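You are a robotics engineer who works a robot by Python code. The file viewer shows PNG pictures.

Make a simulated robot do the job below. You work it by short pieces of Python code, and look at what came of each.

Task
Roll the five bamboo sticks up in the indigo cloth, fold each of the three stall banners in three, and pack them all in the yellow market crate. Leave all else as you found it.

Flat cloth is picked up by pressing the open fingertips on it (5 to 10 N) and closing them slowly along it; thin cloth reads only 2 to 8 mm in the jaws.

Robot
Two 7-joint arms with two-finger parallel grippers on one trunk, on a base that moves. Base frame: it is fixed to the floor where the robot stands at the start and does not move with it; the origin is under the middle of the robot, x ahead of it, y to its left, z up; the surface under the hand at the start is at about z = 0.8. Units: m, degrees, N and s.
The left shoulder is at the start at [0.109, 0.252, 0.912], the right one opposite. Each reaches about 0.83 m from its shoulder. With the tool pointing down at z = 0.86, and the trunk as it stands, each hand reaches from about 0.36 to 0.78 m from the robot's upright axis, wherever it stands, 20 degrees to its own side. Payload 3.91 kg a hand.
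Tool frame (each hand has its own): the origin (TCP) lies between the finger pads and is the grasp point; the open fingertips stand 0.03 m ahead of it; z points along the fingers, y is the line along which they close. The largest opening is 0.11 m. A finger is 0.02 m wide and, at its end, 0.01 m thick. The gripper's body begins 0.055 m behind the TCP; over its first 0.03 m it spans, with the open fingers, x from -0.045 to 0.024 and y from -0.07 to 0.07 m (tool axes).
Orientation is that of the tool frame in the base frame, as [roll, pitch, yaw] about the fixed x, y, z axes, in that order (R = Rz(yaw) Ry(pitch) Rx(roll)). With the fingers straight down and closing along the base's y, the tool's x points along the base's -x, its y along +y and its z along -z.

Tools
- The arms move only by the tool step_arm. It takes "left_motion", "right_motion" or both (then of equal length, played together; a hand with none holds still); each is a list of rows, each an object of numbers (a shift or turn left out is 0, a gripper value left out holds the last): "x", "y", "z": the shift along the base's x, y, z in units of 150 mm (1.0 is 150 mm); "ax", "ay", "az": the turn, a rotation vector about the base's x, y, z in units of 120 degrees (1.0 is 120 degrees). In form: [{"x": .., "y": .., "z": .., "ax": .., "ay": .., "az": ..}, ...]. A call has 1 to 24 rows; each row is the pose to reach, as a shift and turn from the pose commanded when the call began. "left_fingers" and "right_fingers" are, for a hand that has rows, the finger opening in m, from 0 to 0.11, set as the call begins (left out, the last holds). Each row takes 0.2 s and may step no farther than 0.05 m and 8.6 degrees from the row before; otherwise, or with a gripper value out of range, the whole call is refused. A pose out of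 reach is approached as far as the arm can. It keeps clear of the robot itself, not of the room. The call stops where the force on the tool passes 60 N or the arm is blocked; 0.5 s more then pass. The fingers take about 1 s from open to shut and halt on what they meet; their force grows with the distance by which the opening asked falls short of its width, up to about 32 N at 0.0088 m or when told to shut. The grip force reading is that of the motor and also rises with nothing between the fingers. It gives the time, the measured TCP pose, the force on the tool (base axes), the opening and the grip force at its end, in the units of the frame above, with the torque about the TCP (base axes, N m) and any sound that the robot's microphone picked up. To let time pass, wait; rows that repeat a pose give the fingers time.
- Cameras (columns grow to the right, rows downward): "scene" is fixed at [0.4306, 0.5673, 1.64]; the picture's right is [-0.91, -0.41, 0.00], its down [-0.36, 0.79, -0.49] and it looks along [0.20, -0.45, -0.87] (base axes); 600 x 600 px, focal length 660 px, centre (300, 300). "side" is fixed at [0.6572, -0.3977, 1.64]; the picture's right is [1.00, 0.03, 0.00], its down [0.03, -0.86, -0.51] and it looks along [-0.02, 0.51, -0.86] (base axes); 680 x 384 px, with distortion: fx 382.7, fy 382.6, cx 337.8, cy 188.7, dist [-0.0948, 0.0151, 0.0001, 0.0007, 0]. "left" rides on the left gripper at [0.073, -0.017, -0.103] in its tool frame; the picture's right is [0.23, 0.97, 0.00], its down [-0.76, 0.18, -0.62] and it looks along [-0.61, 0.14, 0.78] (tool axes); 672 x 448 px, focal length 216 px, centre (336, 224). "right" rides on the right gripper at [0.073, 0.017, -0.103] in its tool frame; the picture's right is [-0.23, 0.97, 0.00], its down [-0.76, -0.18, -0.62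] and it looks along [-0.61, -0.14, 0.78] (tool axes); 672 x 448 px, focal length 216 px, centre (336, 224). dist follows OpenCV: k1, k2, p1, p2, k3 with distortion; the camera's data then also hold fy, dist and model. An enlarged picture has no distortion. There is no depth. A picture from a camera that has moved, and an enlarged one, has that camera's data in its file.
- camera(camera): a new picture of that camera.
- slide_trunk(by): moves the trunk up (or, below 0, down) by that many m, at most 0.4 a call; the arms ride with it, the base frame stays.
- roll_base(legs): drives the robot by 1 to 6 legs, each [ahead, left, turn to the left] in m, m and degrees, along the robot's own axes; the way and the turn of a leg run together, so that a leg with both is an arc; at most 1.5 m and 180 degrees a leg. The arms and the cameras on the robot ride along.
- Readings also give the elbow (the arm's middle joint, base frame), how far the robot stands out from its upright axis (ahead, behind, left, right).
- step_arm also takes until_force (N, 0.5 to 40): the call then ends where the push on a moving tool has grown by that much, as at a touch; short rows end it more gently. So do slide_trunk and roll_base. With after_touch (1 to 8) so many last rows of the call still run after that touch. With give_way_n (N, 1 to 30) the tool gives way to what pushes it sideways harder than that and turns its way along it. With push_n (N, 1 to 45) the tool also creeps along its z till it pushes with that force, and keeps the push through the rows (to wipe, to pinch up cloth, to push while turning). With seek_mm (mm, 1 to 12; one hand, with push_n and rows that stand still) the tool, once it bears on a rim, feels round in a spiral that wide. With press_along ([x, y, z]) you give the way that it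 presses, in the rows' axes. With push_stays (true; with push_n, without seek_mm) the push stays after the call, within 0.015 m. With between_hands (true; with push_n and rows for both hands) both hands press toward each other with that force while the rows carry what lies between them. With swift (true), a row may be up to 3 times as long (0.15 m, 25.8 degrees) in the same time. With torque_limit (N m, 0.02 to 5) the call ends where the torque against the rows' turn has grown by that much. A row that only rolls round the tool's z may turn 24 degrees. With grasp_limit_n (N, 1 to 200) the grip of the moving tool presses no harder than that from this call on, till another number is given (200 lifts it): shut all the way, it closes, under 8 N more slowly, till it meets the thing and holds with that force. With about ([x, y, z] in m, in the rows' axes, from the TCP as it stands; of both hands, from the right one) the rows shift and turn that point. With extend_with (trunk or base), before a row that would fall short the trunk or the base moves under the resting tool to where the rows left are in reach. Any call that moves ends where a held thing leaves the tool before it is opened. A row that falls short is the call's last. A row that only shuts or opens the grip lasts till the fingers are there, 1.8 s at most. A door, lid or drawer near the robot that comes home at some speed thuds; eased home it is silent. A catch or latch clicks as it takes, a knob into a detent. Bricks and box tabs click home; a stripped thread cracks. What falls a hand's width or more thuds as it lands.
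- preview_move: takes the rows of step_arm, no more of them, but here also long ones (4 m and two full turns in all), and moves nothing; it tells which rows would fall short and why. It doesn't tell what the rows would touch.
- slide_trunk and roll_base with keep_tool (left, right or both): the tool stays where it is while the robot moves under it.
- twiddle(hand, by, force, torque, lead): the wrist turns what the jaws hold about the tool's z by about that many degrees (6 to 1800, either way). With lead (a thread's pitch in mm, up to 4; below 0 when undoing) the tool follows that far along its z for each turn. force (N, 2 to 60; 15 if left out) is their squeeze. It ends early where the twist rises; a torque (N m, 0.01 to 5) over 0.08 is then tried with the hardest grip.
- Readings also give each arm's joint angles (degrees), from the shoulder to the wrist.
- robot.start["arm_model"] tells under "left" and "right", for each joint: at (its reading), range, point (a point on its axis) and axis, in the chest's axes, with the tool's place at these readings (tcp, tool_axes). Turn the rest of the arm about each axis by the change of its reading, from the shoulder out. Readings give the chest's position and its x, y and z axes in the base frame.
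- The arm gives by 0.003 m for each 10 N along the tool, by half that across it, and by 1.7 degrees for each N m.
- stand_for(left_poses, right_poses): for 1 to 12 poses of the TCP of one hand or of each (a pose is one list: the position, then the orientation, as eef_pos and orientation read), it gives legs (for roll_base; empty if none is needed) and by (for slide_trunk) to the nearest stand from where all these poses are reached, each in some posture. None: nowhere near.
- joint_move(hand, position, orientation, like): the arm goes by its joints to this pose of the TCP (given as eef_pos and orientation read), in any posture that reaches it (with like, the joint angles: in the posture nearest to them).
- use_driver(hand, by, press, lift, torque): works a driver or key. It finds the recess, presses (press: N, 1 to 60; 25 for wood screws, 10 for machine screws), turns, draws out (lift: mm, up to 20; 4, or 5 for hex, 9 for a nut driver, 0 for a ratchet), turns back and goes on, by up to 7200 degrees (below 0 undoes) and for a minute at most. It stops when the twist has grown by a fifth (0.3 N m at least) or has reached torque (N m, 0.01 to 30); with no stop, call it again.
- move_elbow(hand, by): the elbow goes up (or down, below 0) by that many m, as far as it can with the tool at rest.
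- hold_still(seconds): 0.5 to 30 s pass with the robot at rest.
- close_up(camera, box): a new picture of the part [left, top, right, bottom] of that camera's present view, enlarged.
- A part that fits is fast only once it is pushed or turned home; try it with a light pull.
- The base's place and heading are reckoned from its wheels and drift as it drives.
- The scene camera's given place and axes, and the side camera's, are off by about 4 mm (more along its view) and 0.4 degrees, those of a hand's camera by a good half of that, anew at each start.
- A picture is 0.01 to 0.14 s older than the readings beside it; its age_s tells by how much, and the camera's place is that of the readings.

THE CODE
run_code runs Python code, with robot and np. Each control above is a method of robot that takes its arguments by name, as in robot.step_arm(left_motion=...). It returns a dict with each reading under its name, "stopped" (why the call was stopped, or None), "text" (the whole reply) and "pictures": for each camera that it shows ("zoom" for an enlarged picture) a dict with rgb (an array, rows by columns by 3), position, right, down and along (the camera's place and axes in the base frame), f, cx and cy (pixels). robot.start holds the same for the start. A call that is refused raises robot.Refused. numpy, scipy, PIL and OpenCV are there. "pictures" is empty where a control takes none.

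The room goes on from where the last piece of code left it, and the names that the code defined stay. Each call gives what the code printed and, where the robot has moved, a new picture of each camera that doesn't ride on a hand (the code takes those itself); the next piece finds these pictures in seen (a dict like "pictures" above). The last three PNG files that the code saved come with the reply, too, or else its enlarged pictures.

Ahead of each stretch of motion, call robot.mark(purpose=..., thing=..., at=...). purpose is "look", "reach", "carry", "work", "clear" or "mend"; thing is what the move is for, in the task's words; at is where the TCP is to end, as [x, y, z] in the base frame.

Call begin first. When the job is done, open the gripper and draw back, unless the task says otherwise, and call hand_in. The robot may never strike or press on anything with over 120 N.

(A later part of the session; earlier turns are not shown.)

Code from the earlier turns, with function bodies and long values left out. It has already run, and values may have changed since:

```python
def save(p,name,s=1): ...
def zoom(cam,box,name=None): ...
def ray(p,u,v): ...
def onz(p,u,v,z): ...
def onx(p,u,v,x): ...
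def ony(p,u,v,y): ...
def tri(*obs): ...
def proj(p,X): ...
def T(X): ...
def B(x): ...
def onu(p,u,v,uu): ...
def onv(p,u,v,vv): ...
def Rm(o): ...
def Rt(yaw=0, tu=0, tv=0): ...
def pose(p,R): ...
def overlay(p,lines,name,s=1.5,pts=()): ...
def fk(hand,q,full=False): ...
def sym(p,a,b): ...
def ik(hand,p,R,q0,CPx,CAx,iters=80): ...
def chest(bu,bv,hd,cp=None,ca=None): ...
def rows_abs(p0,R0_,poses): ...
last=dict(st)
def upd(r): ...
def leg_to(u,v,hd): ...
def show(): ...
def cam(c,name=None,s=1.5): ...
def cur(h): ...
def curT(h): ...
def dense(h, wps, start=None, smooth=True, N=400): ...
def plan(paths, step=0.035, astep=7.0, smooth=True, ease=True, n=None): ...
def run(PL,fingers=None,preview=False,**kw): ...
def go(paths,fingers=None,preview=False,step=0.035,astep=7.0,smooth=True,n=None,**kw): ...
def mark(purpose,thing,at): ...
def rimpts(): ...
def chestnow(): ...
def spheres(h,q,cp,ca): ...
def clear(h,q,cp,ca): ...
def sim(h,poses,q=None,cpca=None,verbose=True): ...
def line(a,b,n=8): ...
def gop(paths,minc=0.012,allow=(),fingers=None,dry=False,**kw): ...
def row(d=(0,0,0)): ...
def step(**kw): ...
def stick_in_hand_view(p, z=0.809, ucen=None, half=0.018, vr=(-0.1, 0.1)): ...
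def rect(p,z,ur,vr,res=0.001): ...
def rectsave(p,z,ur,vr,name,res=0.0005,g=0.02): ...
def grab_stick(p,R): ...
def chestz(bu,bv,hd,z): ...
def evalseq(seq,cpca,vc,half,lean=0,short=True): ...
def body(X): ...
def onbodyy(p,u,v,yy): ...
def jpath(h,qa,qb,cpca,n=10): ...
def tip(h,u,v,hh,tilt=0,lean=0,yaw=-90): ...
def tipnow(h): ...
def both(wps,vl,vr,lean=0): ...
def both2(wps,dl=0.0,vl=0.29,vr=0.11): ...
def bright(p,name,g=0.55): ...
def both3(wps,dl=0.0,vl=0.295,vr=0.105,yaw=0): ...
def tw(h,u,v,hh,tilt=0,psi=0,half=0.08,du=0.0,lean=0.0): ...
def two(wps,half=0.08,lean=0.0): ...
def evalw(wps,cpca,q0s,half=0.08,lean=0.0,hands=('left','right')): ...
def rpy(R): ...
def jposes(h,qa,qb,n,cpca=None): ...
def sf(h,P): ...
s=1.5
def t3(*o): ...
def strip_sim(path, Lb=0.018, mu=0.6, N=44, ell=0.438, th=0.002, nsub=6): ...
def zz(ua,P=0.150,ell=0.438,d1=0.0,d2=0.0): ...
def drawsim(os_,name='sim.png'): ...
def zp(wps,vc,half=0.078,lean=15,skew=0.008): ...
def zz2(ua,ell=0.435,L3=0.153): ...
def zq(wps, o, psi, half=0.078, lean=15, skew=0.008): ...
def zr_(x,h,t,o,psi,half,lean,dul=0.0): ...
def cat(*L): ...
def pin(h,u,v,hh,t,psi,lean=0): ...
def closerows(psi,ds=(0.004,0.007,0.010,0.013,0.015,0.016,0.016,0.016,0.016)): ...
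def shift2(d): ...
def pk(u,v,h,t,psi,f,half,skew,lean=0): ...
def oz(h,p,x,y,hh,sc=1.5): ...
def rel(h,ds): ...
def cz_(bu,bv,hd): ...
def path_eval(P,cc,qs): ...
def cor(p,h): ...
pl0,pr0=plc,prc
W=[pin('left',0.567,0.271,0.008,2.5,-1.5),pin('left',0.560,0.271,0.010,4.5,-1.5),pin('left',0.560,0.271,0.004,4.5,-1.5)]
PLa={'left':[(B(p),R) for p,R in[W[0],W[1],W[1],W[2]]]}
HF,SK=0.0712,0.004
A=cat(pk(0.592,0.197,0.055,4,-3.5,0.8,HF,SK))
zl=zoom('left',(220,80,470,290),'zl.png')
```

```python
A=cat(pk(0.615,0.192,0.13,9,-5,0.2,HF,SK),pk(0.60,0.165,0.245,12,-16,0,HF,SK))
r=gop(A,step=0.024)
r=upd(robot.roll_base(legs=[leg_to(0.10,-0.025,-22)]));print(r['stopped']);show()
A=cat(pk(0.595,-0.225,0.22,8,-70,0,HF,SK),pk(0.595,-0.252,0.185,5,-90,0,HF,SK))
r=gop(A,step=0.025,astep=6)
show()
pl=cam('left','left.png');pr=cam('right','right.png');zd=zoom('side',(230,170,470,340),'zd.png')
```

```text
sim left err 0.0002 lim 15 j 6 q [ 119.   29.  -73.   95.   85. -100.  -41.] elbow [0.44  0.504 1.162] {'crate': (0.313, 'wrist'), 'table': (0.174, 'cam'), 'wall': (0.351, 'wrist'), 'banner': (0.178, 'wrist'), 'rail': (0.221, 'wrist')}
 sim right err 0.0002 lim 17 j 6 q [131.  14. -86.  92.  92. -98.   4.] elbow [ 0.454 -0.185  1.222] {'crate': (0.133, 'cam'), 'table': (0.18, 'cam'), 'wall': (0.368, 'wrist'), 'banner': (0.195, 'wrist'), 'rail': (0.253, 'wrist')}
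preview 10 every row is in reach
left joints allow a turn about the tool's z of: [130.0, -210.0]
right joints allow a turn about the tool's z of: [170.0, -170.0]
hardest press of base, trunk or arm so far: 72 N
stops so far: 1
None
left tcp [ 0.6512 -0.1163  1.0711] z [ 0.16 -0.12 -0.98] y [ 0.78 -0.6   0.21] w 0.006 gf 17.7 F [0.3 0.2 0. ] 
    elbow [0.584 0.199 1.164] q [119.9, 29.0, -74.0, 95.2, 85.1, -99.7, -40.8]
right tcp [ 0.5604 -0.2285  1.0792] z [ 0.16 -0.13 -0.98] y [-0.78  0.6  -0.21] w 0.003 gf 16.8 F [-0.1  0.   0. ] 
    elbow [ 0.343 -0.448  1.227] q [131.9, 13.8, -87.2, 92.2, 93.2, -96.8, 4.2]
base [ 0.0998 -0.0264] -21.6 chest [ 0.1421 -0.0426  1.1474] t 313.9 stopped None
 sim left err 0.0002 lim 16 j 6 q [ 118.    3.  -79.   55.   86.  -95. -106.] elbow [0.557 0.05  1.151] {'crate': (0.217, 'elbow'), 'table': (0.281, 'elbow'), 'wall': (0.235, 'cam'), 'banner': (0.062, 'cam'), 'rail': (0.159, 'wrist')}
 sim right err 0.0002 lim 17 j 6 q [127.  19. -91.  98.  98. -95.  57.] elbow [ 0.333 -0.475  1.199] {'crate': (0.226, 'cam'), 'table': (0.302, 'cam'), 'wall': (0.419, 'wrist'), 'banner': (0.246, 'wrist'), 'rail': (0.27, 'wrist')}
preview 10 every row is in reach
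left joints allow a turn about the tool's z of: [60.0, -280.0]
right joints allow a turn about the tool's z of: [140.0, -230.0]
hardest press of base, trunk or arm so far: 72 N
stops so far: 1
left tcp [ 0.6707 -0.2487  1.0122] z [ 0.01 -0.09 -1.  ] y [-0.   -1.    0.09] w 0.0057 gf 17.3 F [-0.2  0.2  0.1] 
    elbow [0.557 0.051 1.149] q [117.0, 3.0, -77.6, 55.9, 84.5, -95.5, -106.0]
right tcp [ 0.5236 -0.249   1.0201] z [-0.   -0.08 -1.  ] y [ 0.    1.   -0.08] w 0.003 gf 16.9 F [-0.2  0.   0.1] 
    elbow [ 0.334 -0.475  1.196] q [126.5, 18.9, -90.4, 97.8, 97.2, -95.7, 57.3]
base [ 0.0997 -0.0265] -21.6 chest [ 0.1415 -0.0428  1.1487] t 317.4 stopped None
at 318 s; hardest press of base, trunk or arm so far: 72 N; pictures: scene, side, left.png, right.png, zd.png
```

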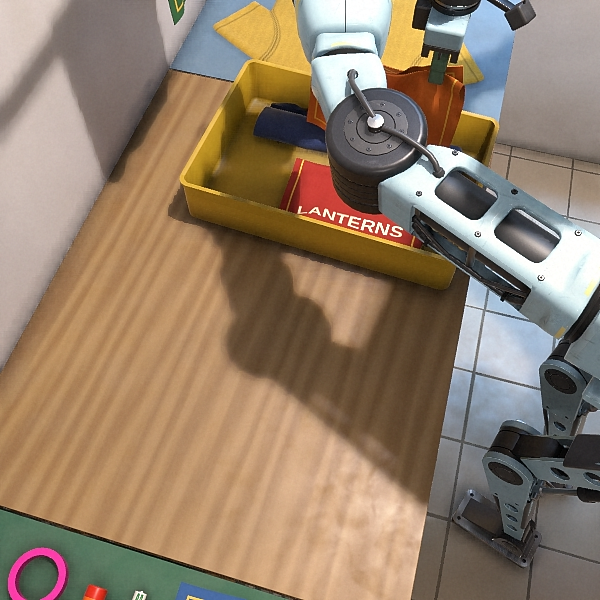

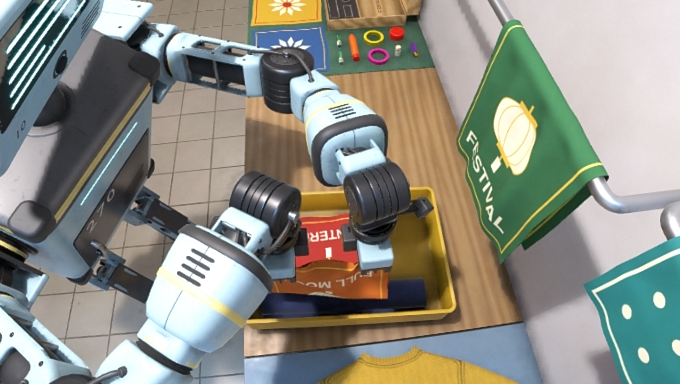

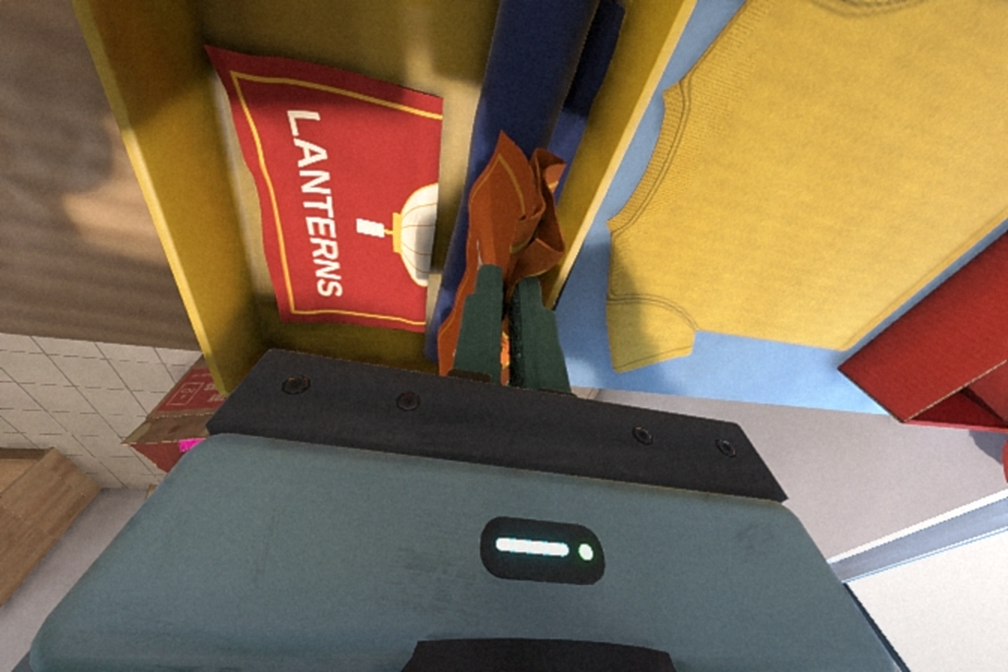

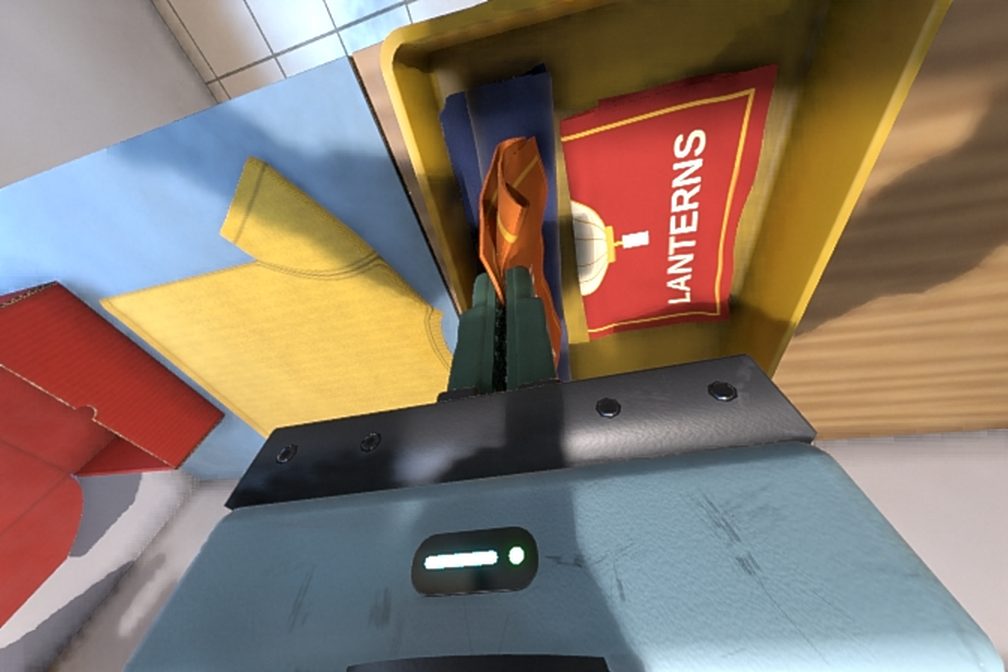

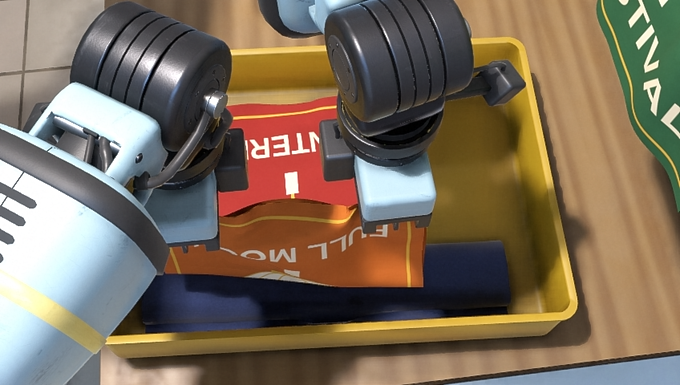

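```python
print('R rim outer',[oz('right',pr,x,y,0.078) for x,y in[(950,5),(870,180),(775,385)]])
print('L rim outer',[oz('left',pl,x,y,0.078) for x,y in[(75,5),(135,195),(208,378)]])
print('red R',[oz('right',pr,x,y,0.012) for x,y in[(778,65),(560,120),(730,320),(590,338)]])
print('red L',[oz('left',pl,x,y,0.012) for x,y in[(205,45),(443,97),(282,322),(425,332)]])
print('roll',[oz('right',pr,x,y,0.012) for x,y in[(550,80),(560,230)]],[oz('left',pl,x,y,0.012) for x,y in[(500,5),(468,150)]])
```

```text
R rim outer [[0.472, -0.027], [0.552, -0.029], [0.745, -0.034]]
L rim outer [[0.72, -0.037], [0.63, -0.027], [0.46, -0.019]]
red R [[0.486, -0.063], [0.485, -0.213], [0.71, -0.054], [0.711, -0.205]]
red L [[0.712, -0.053], [0.719, -0.207], [0.484, -0.06], [0.494, -0.211]]
roll [[0.459, -0.217], [0.572, -0.223]] [[0.776, -0.237], [0.689, -0.23]]
at 318 s; hardest press of base, trunk or arm so far: 72 N; pictures: none, as the robot has not moved
```

```python
A2=cat(pk(0.597,-0.243,0.158,5,-90,0,HF,SK),pk(0.598,-0.195,0.132,5,-90,0,HF,SK),pk(0.599,-0.152,0.098,4,-90,0.2,HF,SK),pk(0.60,-0.113,0.056,2,-90,0.6,HF,SK),pk(0.60,-0.089,0.022,0,-90,1,HF,SK))
mark('carry','orange stall banner into the yellow crate',A2['right'][-1][0])
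r=gop(A2,step=0.016,astep=6)
show()
pl=cam('left','left.png');pr=cam('right','right.png');zd=zoom('side',(230,170,470,340),'zd.png')
```

```text
sim left err 0.0001 lim 20 j 6 q [ 102.   29.  -84.   84.   77.  -87. -103.] elbow [0.576 0.201 1.064] {'crate': (0.061, 'cam'), 'table': (0.134, 'cam'), 'wall': (0.23, 'cam'), 'banner': (0.061, 'cam'), 'rail': (0.171, 'wrist')}
 sim right err 0.0001 lim 19 j 2 q [ 110.   -4. -100.   85.   85.  -80.   68.] elbow [ 0.389 -0.357  1.099] {'crate': (0.067, 'cam'), 'table': (0.139, 'cam'), 'wall': (0.416, 'wrist'), 'banner': (0.244, 'wrist'), 'rail': (0.293, 'wrist')}
preview 16 every row is in reach
left joints allow a turn about the tool's z of: [70.0, -280.0]
right joints allow a turn about the tool's z of: [100.0, -240.0]
hardest press of base, trunk or arm so far: 72 N
stops so far: 1
left tcp [ 0.6747 -0.0907  0.8516] z [-0.01  0.   -1.  ] y [ 0. -1. -0.] w 0.0057 gf 17.7 F [0.2 0.1 0. ] 
    elbow [0.577 0.2   1.067] q [102.6, 28.9, -85.5, 84.2, 78.3, -86.7, -103.1]
right tcp [ 0.5288 -0.0871  0.8557] z [ 0. -0. -1.] y [-0.  1. -0.] w 0.003 gf 17.2 F [-0.3  0.   0.2] 
    elbow [ 0.389 -0.356  1.102] q [111.2, -3.9, -100.1, 85.3, 85.2, -80.0, 68.3]
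base [ 0.0997 -0.0265] -21.6 chest [ 0.142  -0.0432  1.1476] t 321.5 stopped None
at 322 s; hardest press of base, trunk or arm so far: 72 N; pictures: scene, side, left.png, right.png, zd.png
```

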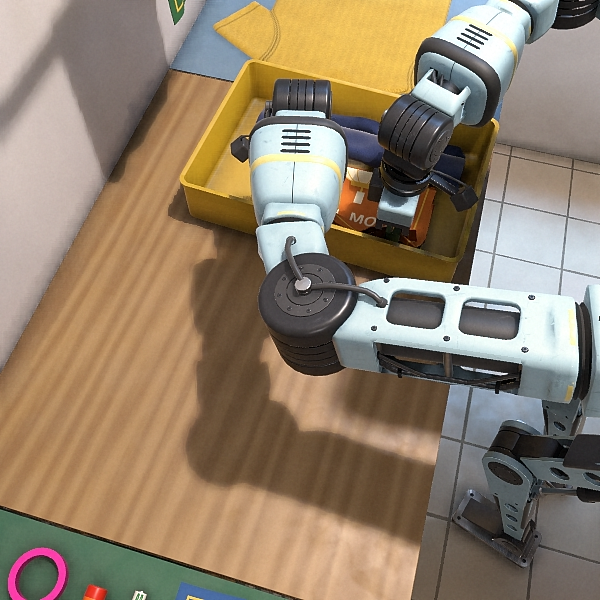

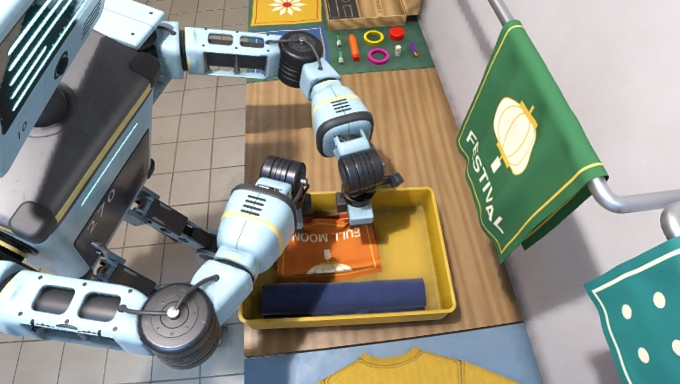

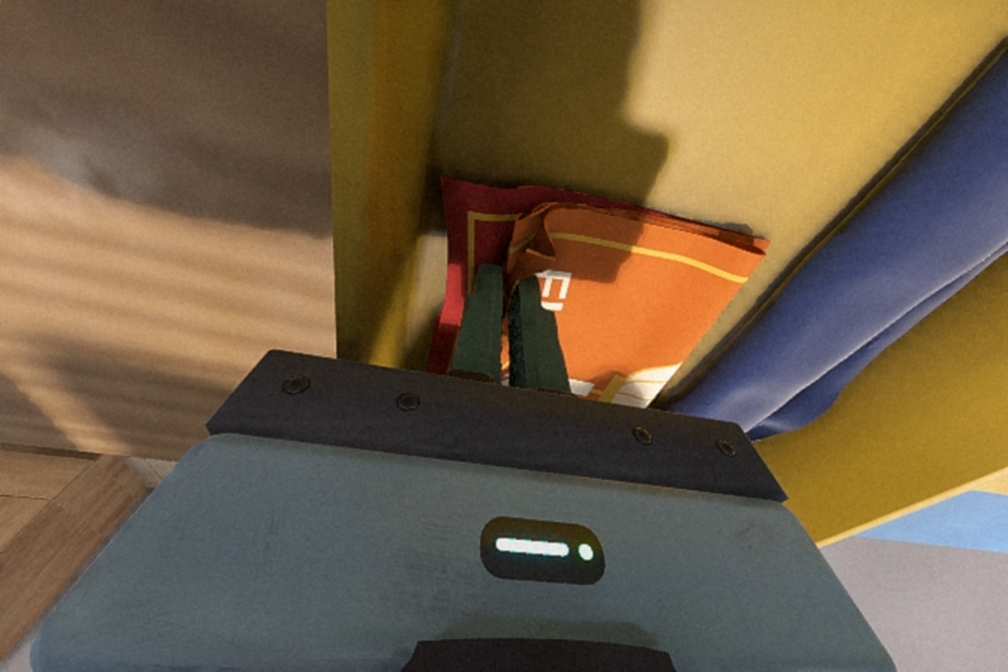

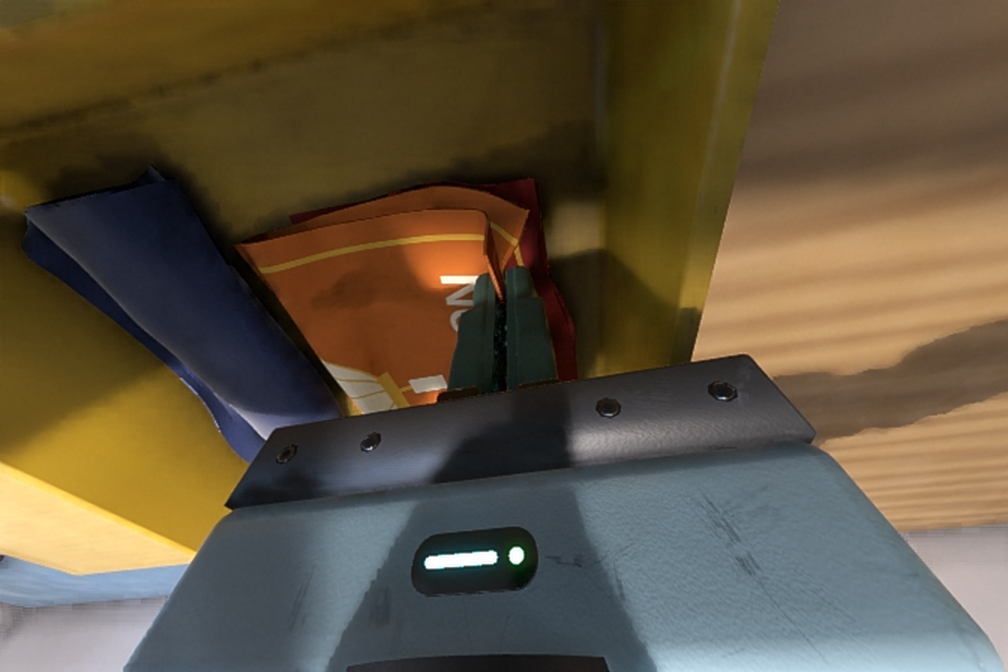

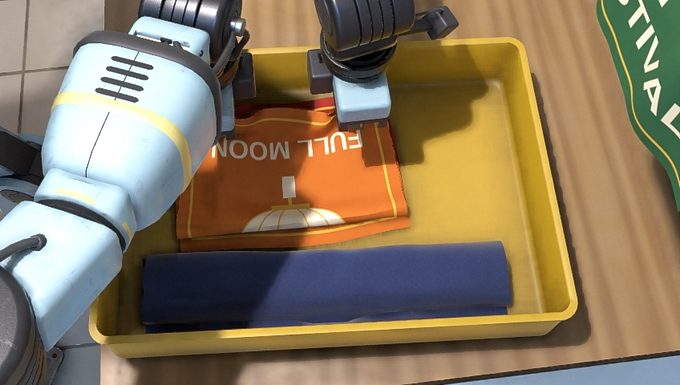

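```python
A={'left':rel('left',[(0,0.005,-0.002),(0,0.011,0.001),(0,0.016,0.03),(-0.005,0.02,0.115)]),'right':rel('right',[(0,0.004,-0.002),(0,0.009,0.001),(0,0.012,0.03),(-0.003,0.0,0.115)])}
mark('clear','orange stall banner in the yellow crate',A['right'][-1][0])
PLa={h:[(B(p),R) for p,R in[A[h][0],A[h][1],A[h][1],A[h][2]]]+line(A[h][2],A[h][3],3) for h in A}
for h in PLa: sim(h,PLa[h])
r=run(PLa,fingers={'left':0.032,'right':0.028},grasp_limit_n=200)
show()
pl=cam('left','left.png');pr=cam('right','right.png');zd=zoom('side',(230,170,470,340),'zd.png')
```

```text
sim left err 0.0 lim 18 j 6 q [ 112.   33.  -80.   91.   87.  -97. -101.] elbow [0.583 0.222 1.12 ] {'crate': (0.057, 'cam'), 'table': (0.132, 'cam'), 'wall': (0.23, 'cam'), 'banner': (0.069, 'cam'), 'rail': (0.195, 'wrist')}
 sim right err 0.0001 lim 18 j 2 q [121.  -3. -91.  89.  94. -89.  69.] elbow [ 0.389 -0.364  1.164] {'crate': (0.064, 'cam'), 'table': (0.137, 'cam'), 'wall': (0.417, 'wrist'), 'banner': (0.245, 'wrist'), 'rail': (0.309, 'wrist')}
left joints allow a turn about the tool's z of: [70.0, -270.0]
right joints allow a turn about the tool's z of: [100.0, -240.0]
hardest press of base, trunk or arm so far: 72 N
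stops so far: 1
left tcp [ 0.6698 -0.0707  0.9667] z [-0.01  0.   -1.  ] y [ 0. -1. -0.] w 0.0318 gf 0.0 F [-0.1  0.2 -0.2] 
    elbow [0.583 0.222 1.117] q [111.2, 33.0, -79.2, 90.9, 86.0, -98.1, -100.9]
right tcp [ 0.5254 -0.0866  0.9714] z [ 0. -0. -1.] y [-0.  1. -0.] w 0.0279 gf 0.1 F [-0.  -0.2  0.1] 
    elbow [ 0.389 -0.363  1.163] q [120.8, -2.7, -90.6, 88.5, 94.0, -89.5, 69.3]
base [ 0.0997 -0.0265] -21.6 chest [ 0.1418 -0.0431  1.1478] t 323.5 stopped None
at 323 s; hardest press of base, trunk or arm so far: 72 N; pictures: scene, side, left.png, right.png, zd.png
```

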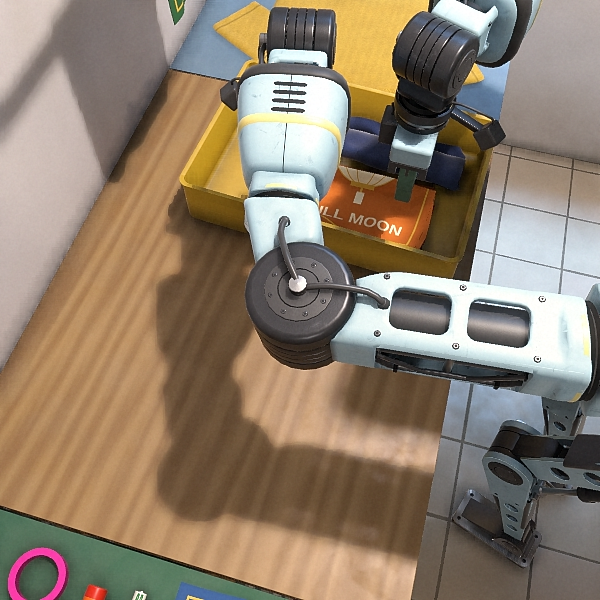

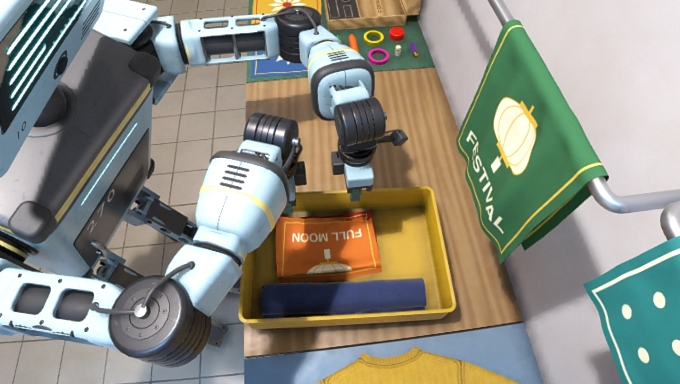

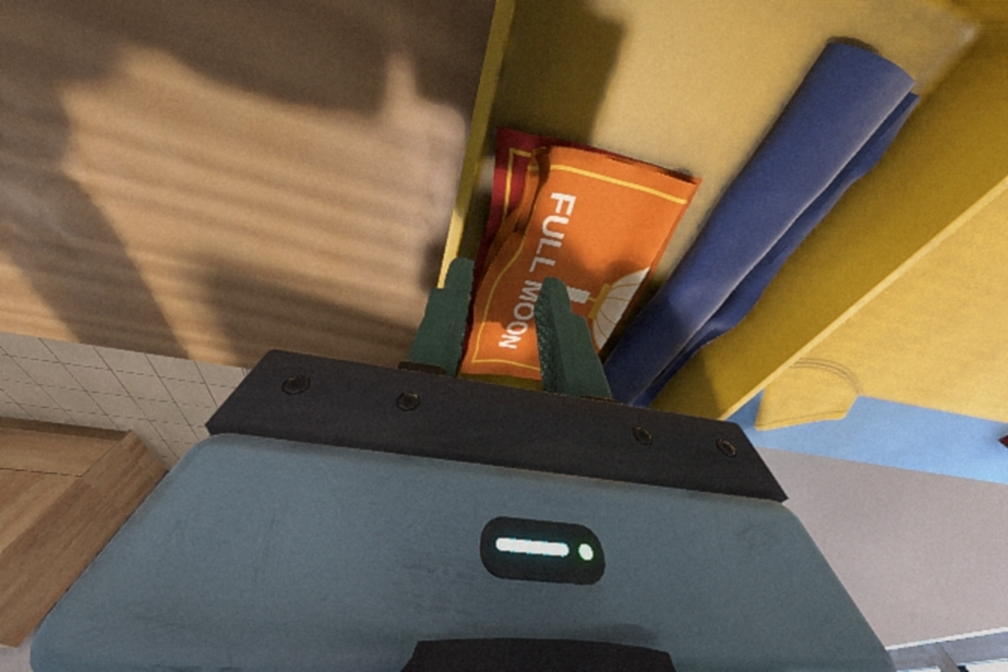

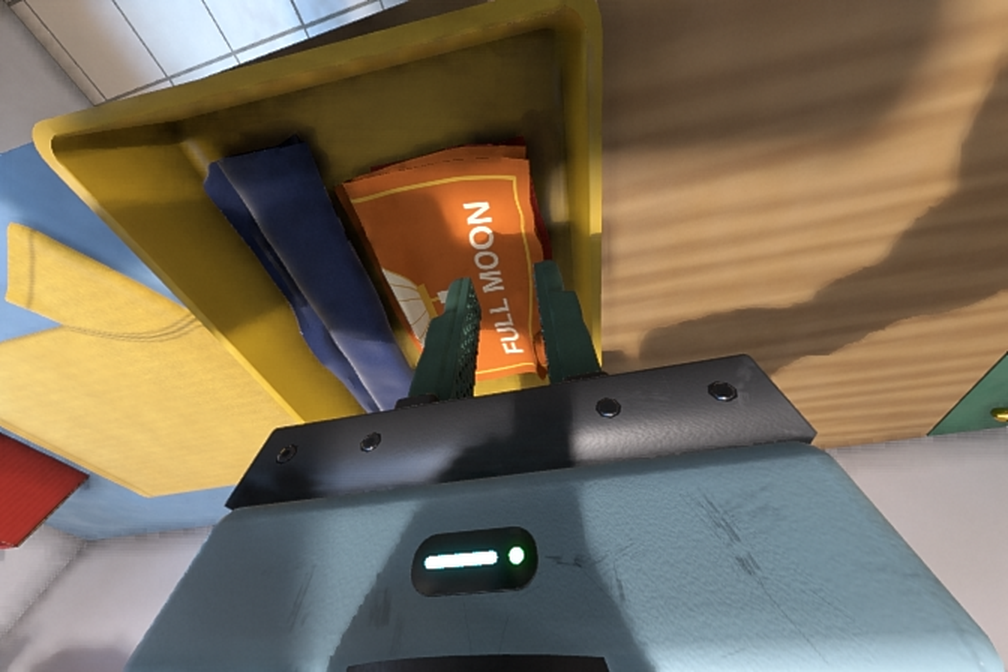

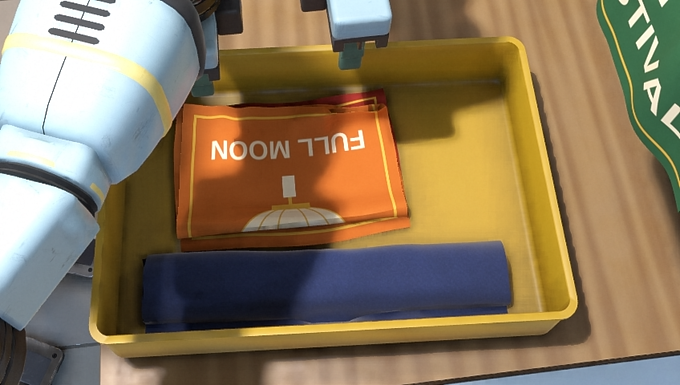

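```python
zl=zoom('left',(300,70,420,190));bright(zl,'zl.png',0.6)
zd=zoom('side',(320,195,400,245));bright(zd,'zd.png',0.7)
zr=zoom('right',(320,190,390,260));bright(zr,'zr.png',0.7)
```

```text
at 323 s; hardest press of base, trunk or arm so far: 72 N; pictures: zl.png, zd.png, zr.png
```

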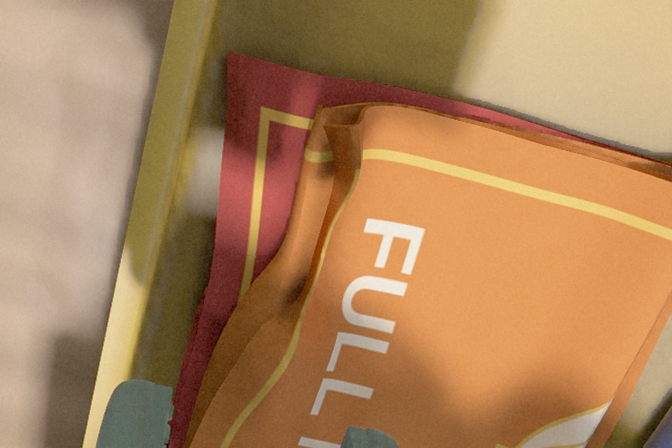

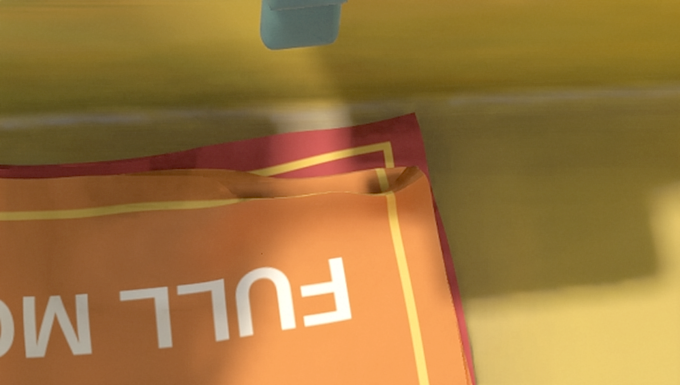

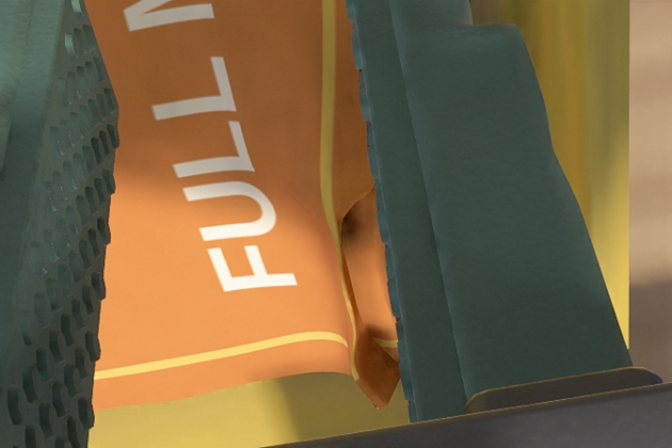

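```python
zd=zoom('side',(440,110,560,280),'zd.png')
print('green L (from earlier right cam)',T(onz(pr0,494/s,91/s,1.123)))
vg=-0.222
qs={h:np.array(last[h+'_joint angles']) for h in('left','right')}
for bu,bv in[(0.055,-0.19)]:
    first=[(0.59,bv+0.03,0.175,12,-20),(0.67,bv-0.01,0.24,65,0)]
    P=two(first+[(0.772,vg,0.295,124,0),(0.836,vg,0.343,129,0),(0.74,vg,0.37,110,0),(0.63,vg+0.01,0.46,86,0),(0.555,vg+0.03,0.525,70,0)],lean=15)
    for h in P:
        P[h][0]=tw(h,*first[0],lean=3);P[h][1]=tw(h,*first[1],lean=6)
    path_eval(P,cz_(bu,bv,0),qs)
```

```text
green L (from earlier right cam) [ 0.8339 -0.0948  1.123 ]
left
   [ 0.62 -0.08  1.  ] [114.  29. -74.  94.  81. -93. -47.] err 0.0 elb [0.42 0.2  1.12] cr (0.169, 'cam') tab 0.235 ban 0.153 rail 0.245
   [ 0.65 -0.12  1.05] [110.  30. -81. 116.  22. -83.  -9.] err 0.0 elb [0.42 0.2  1.09] cr (0.176, 'cam') tab 0.225 ban 0.204 rail 0.258
   [ 0.75 -0.13  1.08] [ 99.  22. -89.  81. -65. -58.  29.] err 0.0 elb [0.42 0.16 1.03] cr (0.047, 'fore') tab 0.118 ban 0.143 rail 0.331
   [ 0.82 -0.13  1.12] [105.  13. -90.  58. -73. -53.  44.] err 0.0 elb [0.44 0.11 1.06] cr (0.051, 'fore') tab 0.121 ban 0.061 rail 0.266
   [ 0.72 -0.13  1.16] [109.  29. -84. 102. -30. -57.   4.] err 0.0 elb [0.42 0.2  1.09] cr (0.086, 'fore') tab 0.159 ban 0.068 rail 0.265
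   [ 0.61 -0.12  1.26] [128.  34. -74. 123.  26. -79. -13.] err 0.0 elb [0.41 0.22 1.19] cr (0.171, 'fore') tab 0.228 ban 0.176 rail 0.278
   [ 0.53 -0.1   1.33] [141.  33. -62. 120.  60. -92. -18.] err 0.0 elb [0.38 0.22 1.26] cr (0.318, 'upper') tab 0.332 ban 0.294 rail 0.319
right
   [ 0.56 -0.23  1.01] [127.  20. -91. 101.  86. -90.  11.] err 0.0 elb [ 0.44 -0.53  1.19] cr (0.169, 'cam') tab 0.247 ban 0.256 rail 0.303
   [ 0.64 -0.28  1.06] [ 131.   33. -104.  119.   29.  -74.    8.] err 0.0 elb [ 0.41 -0.6   1.19] cr (0.185, 'cam') tab 0.258 ban 0.262 rail 0.311
   [ 0.75 -0.31  1.08] [ 114.   29. -111.   86.  -57.  -68.   41.] err 0.0 elb [ 0.42 -0.58  1.1 ] cr (0.05, 'wrist') tab 0.122 ban 0.157 rail 0.333
   [ 0.81 -0.31  1.13] [ 116.   21. -110.   65.  -61.  -62.   52.] err 0.0 elb [ 0.44 -0.54  1.11] cr (0.052, 'wrist') tab 0.125 ban 0.086 rail 0.267
   [ 0.71 -0.31  1.16] [ 128.   38. -108.  107.  -28.  -61.   24.] err 0.0 elb [ 0.4  -0.62  1.17] cr (0.089, 'wrist') tab 0.163 ban 0.092 rail 0.266
   [ 0.6  -0.3   1.27] [ 154.   43. -101.  126.   31.  -65.    4.] err 0.0 elb [ 0.34 -0.65  1.29] cr (0.185, 'wrist') tab 0.26 ban 0.19 rail 0.281
   [ 0.53 -0.28  1.34] [169.  39. -92. 120.  71. -70.  -8.] err 0.0 elb [ 0.3  -0.63  1.35] cr (0.351, 'upper') tab 0.379 ban 0.303 rail 0.324
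at 323 s; hardest press of base, trunk or arm so far: 72 N; pictures: zd.png
```

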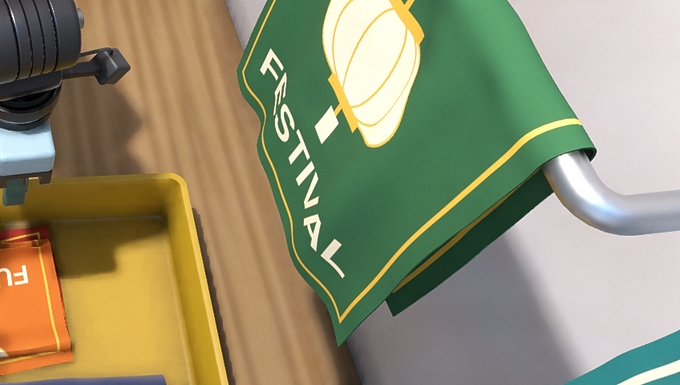

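```python
vg=-0.211;bu,bv=0.055,-0.19
def gpath(pr1,pr2,lr2):
    tail=[(0.772,vg,0.295,124,0),(0.836,vg,0.343,129,0),(0.74,vg,0.37,110,0),(0.63,vg+0.005,0.46,86,0),(0.555,vg+0.02,0.522,70,0)]
    P=two(tail,lean=15)
    P['left']=[tw('left',0.59,bv+0.03,0.175,12,-20,lean=3),tw('left',0.67,bv-0.0,0.24,65,0,lean=6)]+P['left']
    a=tw('right',0.59,bv+0.03,0.175,12,-20,lean=3);b=tw('right',0.67,bv-0.0,0.24,65,0,lean=6)
    Ra=tw('right',0,0,0,12,pr1,lean=3)[1];Rb=tw('right',0,0,0,62,pr2,lean=lr2)[1]
    P['right']=[(a[0],Ra),(b[0],Rb)]+P['right']
    return P
for o_ in[(0,8,6),(0,10,14),(10,15,12)]:
    print(o_);P=gpath(*o_);path_eval({'right':P['right']},cz_(bu,bv,0),qs)
```

```text
(0, 8, 6)
right
   [ 0.56 -0.23  1.01] [126.  23. -89. 103.  86. -87. -10.] err 0.0 elb [ 0.44 -0.54  1.18] cr (0.169, 'cam') tab 0.246 ban 0.255 rail 0.302
   [ 0.64 -0.27  1.06] [125.  36. -96. 118.  32. -67.  -4.] err 0.0 elb [ 0.4  -0.61  1.17] cr (0.19, 'cam') tab 0.263 ban 0.248 rail 0.309
   [ 0.75 -0.3   1.08] [104.  30. -96.  86. -63. -60.  34.] err 0.0 elb [ 0.41 -0.58  1.06] cr (0.047, 'wrist') tab 0.122 ban 0.153 rail 0.331
   [ 0.81 -0.3   1.13] [109.  21. -96.  65. -70. -55.  48.] err 0.0 elb [ 0.44 -0.54  1.08] cr (0.05, 'wrist') tab 0.125 ban 0.079 rail 0.266
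   [ 0.71 -0.3   1.16] [116.  38. -93. 106. -29. -57.  13.] err 0.0 elb [ 0.4  -0.62  1.12] cr (0.087, 'wrist') tab 0.163 ban 0.086 rail 0.265
   [ 0.6  -0.29  1.27] [140.  42. -85. 126.  30. -71.  -6.] err 0.0 elb [ 0.37 -0.64  1.24] cr (0.184, 'wrist') tab 0.259 ban 0.187 rail 0.28
   [ 0.53 -0.28  1.34] [154.  38. -75. 121.  66. -82. -12.] err 0.0 elb [ 0.35 -0.62  1.3 ] cr (0.347, 'upper') tab 0.362 ban 0.302 rail 0.323
(0, 10, 14)
right
   [ 0.56 -0.23  1.01] [126.  23. -89. 103.  86. -87. -10.] err 0.0 elb [ 0.44 -0.54  1.18] cr (0.169, 'cam') tab 0.246 ban 0.255 rail 0.302
   [ 0.64 -0.27  1.06] [120.  41. -91. 118.  34. -55. -13.] err 0.0 elb [ 0.39 -0.64  1.14] cr (0.188, 'cam') tab 0.257 ban 0.234 rail 0.308
   [ 0.75 -0.3   1.08] [ 95.  30. -82.  86. -70. -52.  30.] err 0.0 elb [ 0.4  -0.58  1.02] cr (0.047, 'wrist') tab 0.122 ban 0.153 rail 0.331
   [ 0.81 -0.3   1.13] [102.  21. -82.  65. -79. -48.  45.] err 0.0 elb [ 0.43 -0.54  1.05] cr (0.05, 'wrist') tab 0.125 ban 0.079 rail 0.266
   [ 0.71 -0.3   1.16] [105.  37. -79. 106. -30. -52.   3.] err 0.0 elb [ 0.4  -0.62  1.08] cr (0.087, 'wrist') tab 0.163 ban 0.086 rail 0.265
   [ 0.6  -0.29  1.27] [128.  41. -72. 126.  28. -76. -15.] err 0.0 elb [ 0.39 -0.64  1.19] cr (0.184, 'wrist') tab 0.216 ban 0.187 rail 0.28
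   [ 0.53 -0.28  1.34] [142.  34. -62. 121.  61. -92. -17.] err 0.0 elb [ 0.38 -0.61  1.27] cr (0.335, 'upper') tab 0.327 ban 0.302 rail 0.323
(10, 15, 12)
right
   [ 0.56 -0.23  1.01] [125.  24. -89. 103.  87. -86. -21.] err 0.0 elb [ 0.43 -0.55  1.18] cr (0.169, 'cam') tab 0.246 ban 0.253 rail 0.3
   [ 0.64 -0.27  1.06] [118.  42. -88. 117.  37. -53. -19.] err 0.0 elb [ 0.39 -0.64  1.13] cr (0.19, 'cam') tab 0.259 ban 0.228 rail 0.306
   [ 0.75 -0.3   1.08] [ 89.  29. -73.  86. -74. -47.  28.] err 0.0 elb [ 0.39 -0.58  1.  ] cr (0.047, 'wrist') tab 0.121 ban 0.153 rail 0.331
   [ 0.81 -0.3   1.13] [ 98.  21. -75.  65. -84. -44.  44.] err 0.0 elb [ 0.42 -0.53  1.03] cr (0.05, 'wrist') tab 0.124 ban 0.079 rail 0.266
   [ 0.71 -0.3   1.16] [ 99.  36. -72. 106. -30. -49.  -3.] err 0.0 elb [ 0.39 -0.61  1.05] cr (0.087, 'wrist') tab 0.154 ban 0.086 rail 0.265
   [ 0.6  -0.29  1.27] [122.  39. -65. 126.  27. -78. -20.] err 0.0 elb [ 0.4  -0.63  1.16] cr (0.181, 'fore') tab 0.192 ban 0.187 rail 0.28
   [ 0.53 -0.28  1.34] [136.  31. -55. 121.  58. -97. -20.] err 0.0 elb [ 0.4  -0.59  1.25] cr (0.325, 'upper') tab 0.303 ban 0.302 rail 0.323
at 323 s; hardest press of base, trunk or arm so far: 72 N; pictures: none, as the robot has not moved
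```

```python
print('carton corner',t3((pr,88/s,477/s),(pl,997/s,440/s)))
print('on table',T(onz(pr,88/s,477/s,0.8)),T(onz(pr,0/s,435/s,0.8)),T(onz(pr,10/s,548/s,0.8)))
print('shirt',T(onz(pr,150/s,496/s,0.8)),T(onz(pr,10/s,225/s,0.8)))
sd=cam('side');print('teal',T(onu(sd,585,285,0.84)),T(onu(sd,635,383,0.84)))
print('green R',T(onz(zd,338,346,1.118)),'green L',T(onz(zd,237,72,1.124)))
```

```text
carton corner (array([ 0.6239, -0.4542,  0.9358]), [0.0062, 0.0062])
on table [ 0.8081 -0.8684  0.8   ] [ 0.6846 -0.8729  0.8   ] [ 1.0271 -1.3726  0.8   ]
shirt [ 0.8865 -0.8264  0.8   ] [ 0.4543 -0.505   0.8   ]
teal [ 0.84   -0.4145  1.2919] [ 0.84   -0.5039  1.3061]
green R [ 0.8477 -0.331   1.118 ] green L [ 0.84   -0.1095  1.124 ]
at 323 s; hardest press of base, trunk or arm so far: 72 N; pictures: none, as the robot has not moved
```

```python
vg=-0.217
mark('reach','green stall banner',tw('right',0.772,vg,0.295,124,0,lean=15)[0])
r=upd(robot.roll_base(legs=[leg_to(bu,bv,0)]));print(r['stopped']);show()
P=gpath(0,10,14)
r=gop(P,dry=True,astep=7.8,step=0.04)
P={h:P[h][:3] for h in P}
r=gop(P,fingers={'left':0.052,'right':0.052},astep=7.8,step=0.04)
show()
pl=cam('left','left.png');pr=cam('right','right.png')
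```

```text
None
left tcp [ 0.6006 -0.0216  0.967 ] z [-0.01  0.   -1.  ] y [ 0.38 -0.93 -0.  ] w 0.0318 gf 0.1 F [-0.2  0.2  0. ] 
    elbow [0.41  0.217 1.117] q [111.3, 32.9, -79.2, 90.8, 86.0, -98.2, -101.0]
right tcp [ 0.4721 -0.0905  0.971 ] z [ 0.01 -0.   -1.  ] y [-0.38  0.93 -0.01] w 0.0279 gf 0.0 F [-0.2 -0.3  0.2] 
    elbow [ 0.45  -0.397  1.163] q [120.8, -2.7, -90.6, 88.5, 94.0, -89.5, 69.3]
base [ 0.0562 -0.1923] 0.4 chest [ 0.1001 -0.1937  1.1479] t 325.9 stopped None
 sim left err 0.0001 lim 17 j 6 q [136.  32. -59. 120.  58. -94. -18.] elbow [0.389 0.213 1.254] {'crate': (0.048, 'wrist'), 'table': (0.118, 'wrist'), 'wall': (0.216, 'cam'), 'banner': (0.061, 'cam'), 'rail': (0.246, 'wrist')}
 sim right err 0.0002 lim 18 j 4 q [139.  34. -60. 121.  60. -93. -18.] elbow [ 0.384 -0.609  1.261] {'crate': (0.048, 'wrist'), 'table': (0.122, 'wrist'), 'wall': (0.22, 'cam'), 'banner': (0.083, 'cam'), 'rail': (0.26, 'cam')}
preview 37 right hand would fall short: row 24 (row 24: the arm would meet the robot's body; short by 0.007 m and 1.0 degrees; the last pose is in reach with the trunk moved by 0.05 m; with extend_with the robot looks for a place from which the rows are in reach)
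 sim left err 0.0001 lim 17 j 6 q [ 97.  23. -89.  80. -66. -57.  30.] elbow [0.416 0.161 1.033] {'crate': (0.047, 'fore'), 'table': (0.118, 'wrist'), 'wall': (0.287, 'cam'), 'banner': (0.143, 'cam'), 'rail': (0.246, 'wrist')}
 sim right err 0.0 lim 22 j 2 q [ 93.  31. -83.  86. -70. -53.  31.] elbow [ 0.399 -0.588  1.023] {'crate': (0.048, 'wrist'), 'table': (0.122, 'wrist'), 'wall': (0.291, 'cam'), 'banner': (0.155, 'cam'), 'rail': (0.305, 'wrist')}
preview 25 every row is in reach
left joints allow a turn about the tool's z of: [150.0, -230.0]
right joints allow a turn about the tool's z of: [210.0, -160.0]
hardest press of base, trunk or arm so far: 72 N
stops so far: 1
left joints allow a turn about the tool's z of: [230.0, -150.0]
right joints allow a turn about the tool's z of: [140.0, -230.0]
hardest press of base, trunk or arm so far: 72 N
stops so far: 1
left tcp [ 0.7516 -0.1292  1.0777] z [ 0.8  -0.26  0.54] y [-0.56  0.    0.83] w 0.0519 gf 0.0 F [3.2 0.  1.6] 
    elbow [0.415 0.161 1.029] q [96.3, 22.7, -87.5, 80.1, -66.9, -56.1, 30.3]
right tcp [ 0.7473 -0.3039  1.0829] z [0.8  0.26 0.54] y [ 0.56  0.   -0.83] w 0.0519 gf 0.2 F [-0.1  0.1 -0.1] 
    elbow [ 0.399 -0.588  1.025] q [93.7, 30.7, -83.2, 85.9, -69.1, -52.9, 30.7]
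base [ 0.0561 -0.1925] 0.5 chest [ 0.0999 -0.1934  1.1477] t 331.9 stopped None
at 332 s; hardest press of base, trunk or arm so far: 72 N; pictures: scene, side, left.png, right.png
```

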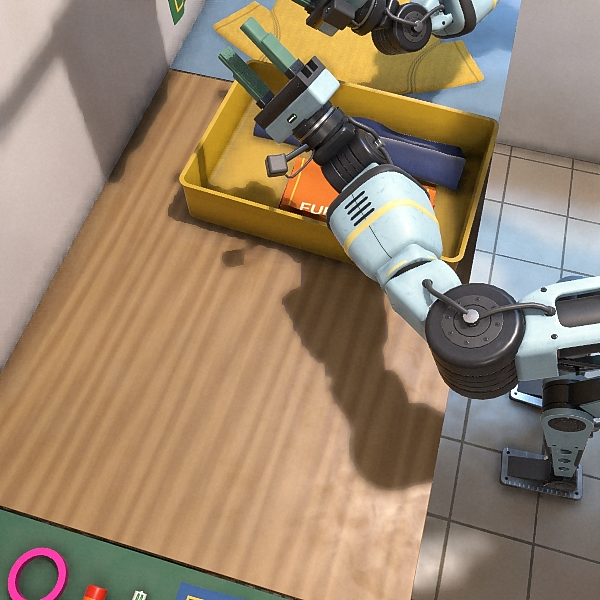

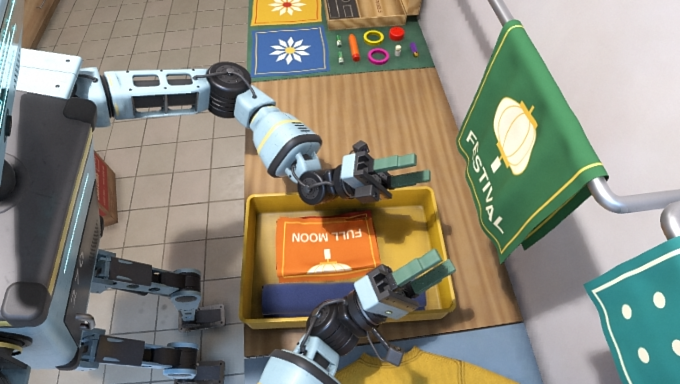

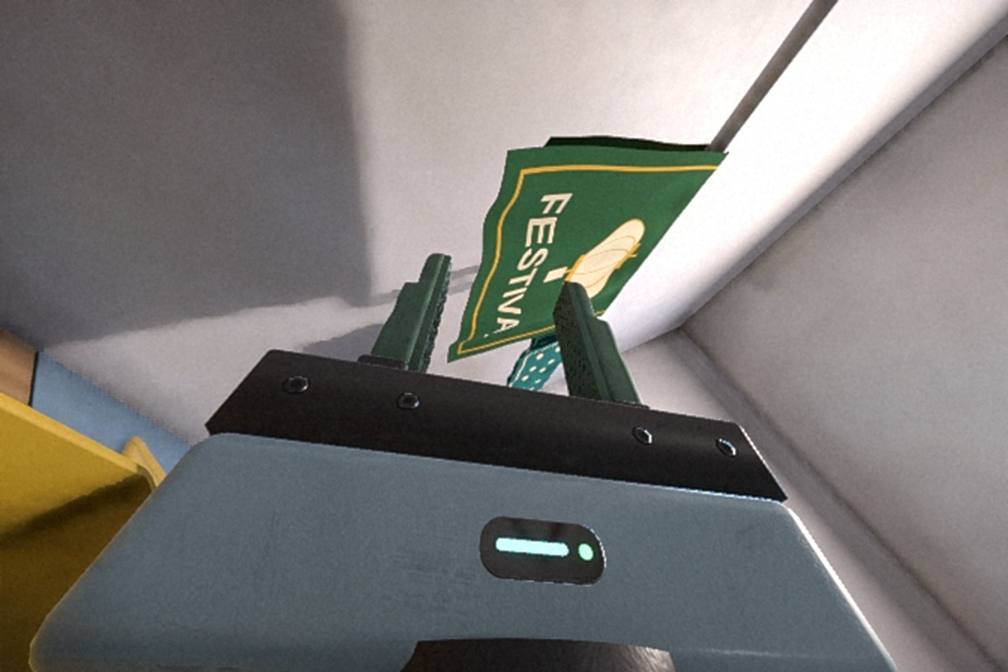

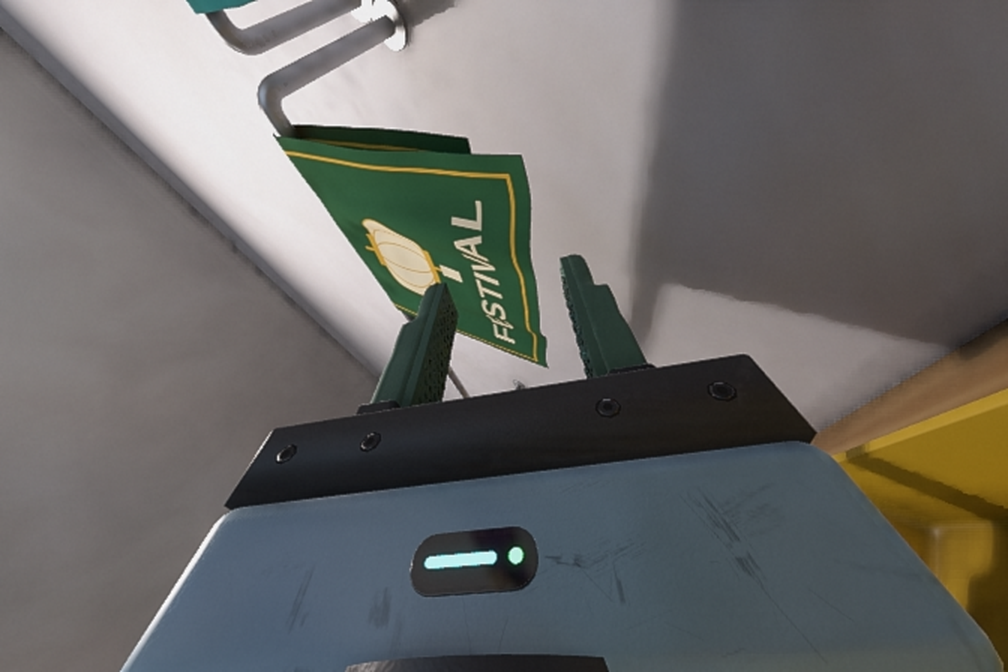

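```python
plc,prc=cor(pl,'left'),cor(pr,'right')
Rc=t3((plc,447/s,362/s),(prc,523/s,155/s));Lc=t3((plc,507/s,150/s),(prc,548/s,367/s));print(Rc,Lc)
print('with side',t3((zd,338,346),(prc,523/s,155/s)),t3((zd,338,346),(plc,447/s,362/s)))
print([T(onz(prc,x/s,y/s,Rc[0][2])).round(3)[:2].tolist() for x,y in[(523,155),(529,180),(532,205),(531,250),(537,285)]])
print([T(onz(plc,x/s,y/s,Lc[0][2])).round(3)[:2].tolist() for x,y in[(507,150),(505,175),(497,198),(484,222),(481,260)]])
```

```text
(array([ 0.8371, -0.3208,  1.1141]), [0.002, 0.002]) (array([ 0.8298, -0.1059,  1.1235]), [0.0017, 0.0017])
with side (array([ 0.844 , -0.3248,  1.1184]), [0.0073, 0.0073]) (array([ 0.846 , -0.3323,  1.1175]), [0.0021, 0.0021])
[[0.834, -0.322], [0.835, -0.308], [0.834, -0.293], [0.824, -0.268], [0.823, -0.238]]
[[0.833, -0.107], [0.83, -0.118], [0.832, -0.133], [0.84, -0.155], [0.834, -0.182]]
at 332 s; hardest press of base, trunk or arm so far: 72 N; pictures: none, as the robot has not moved
```

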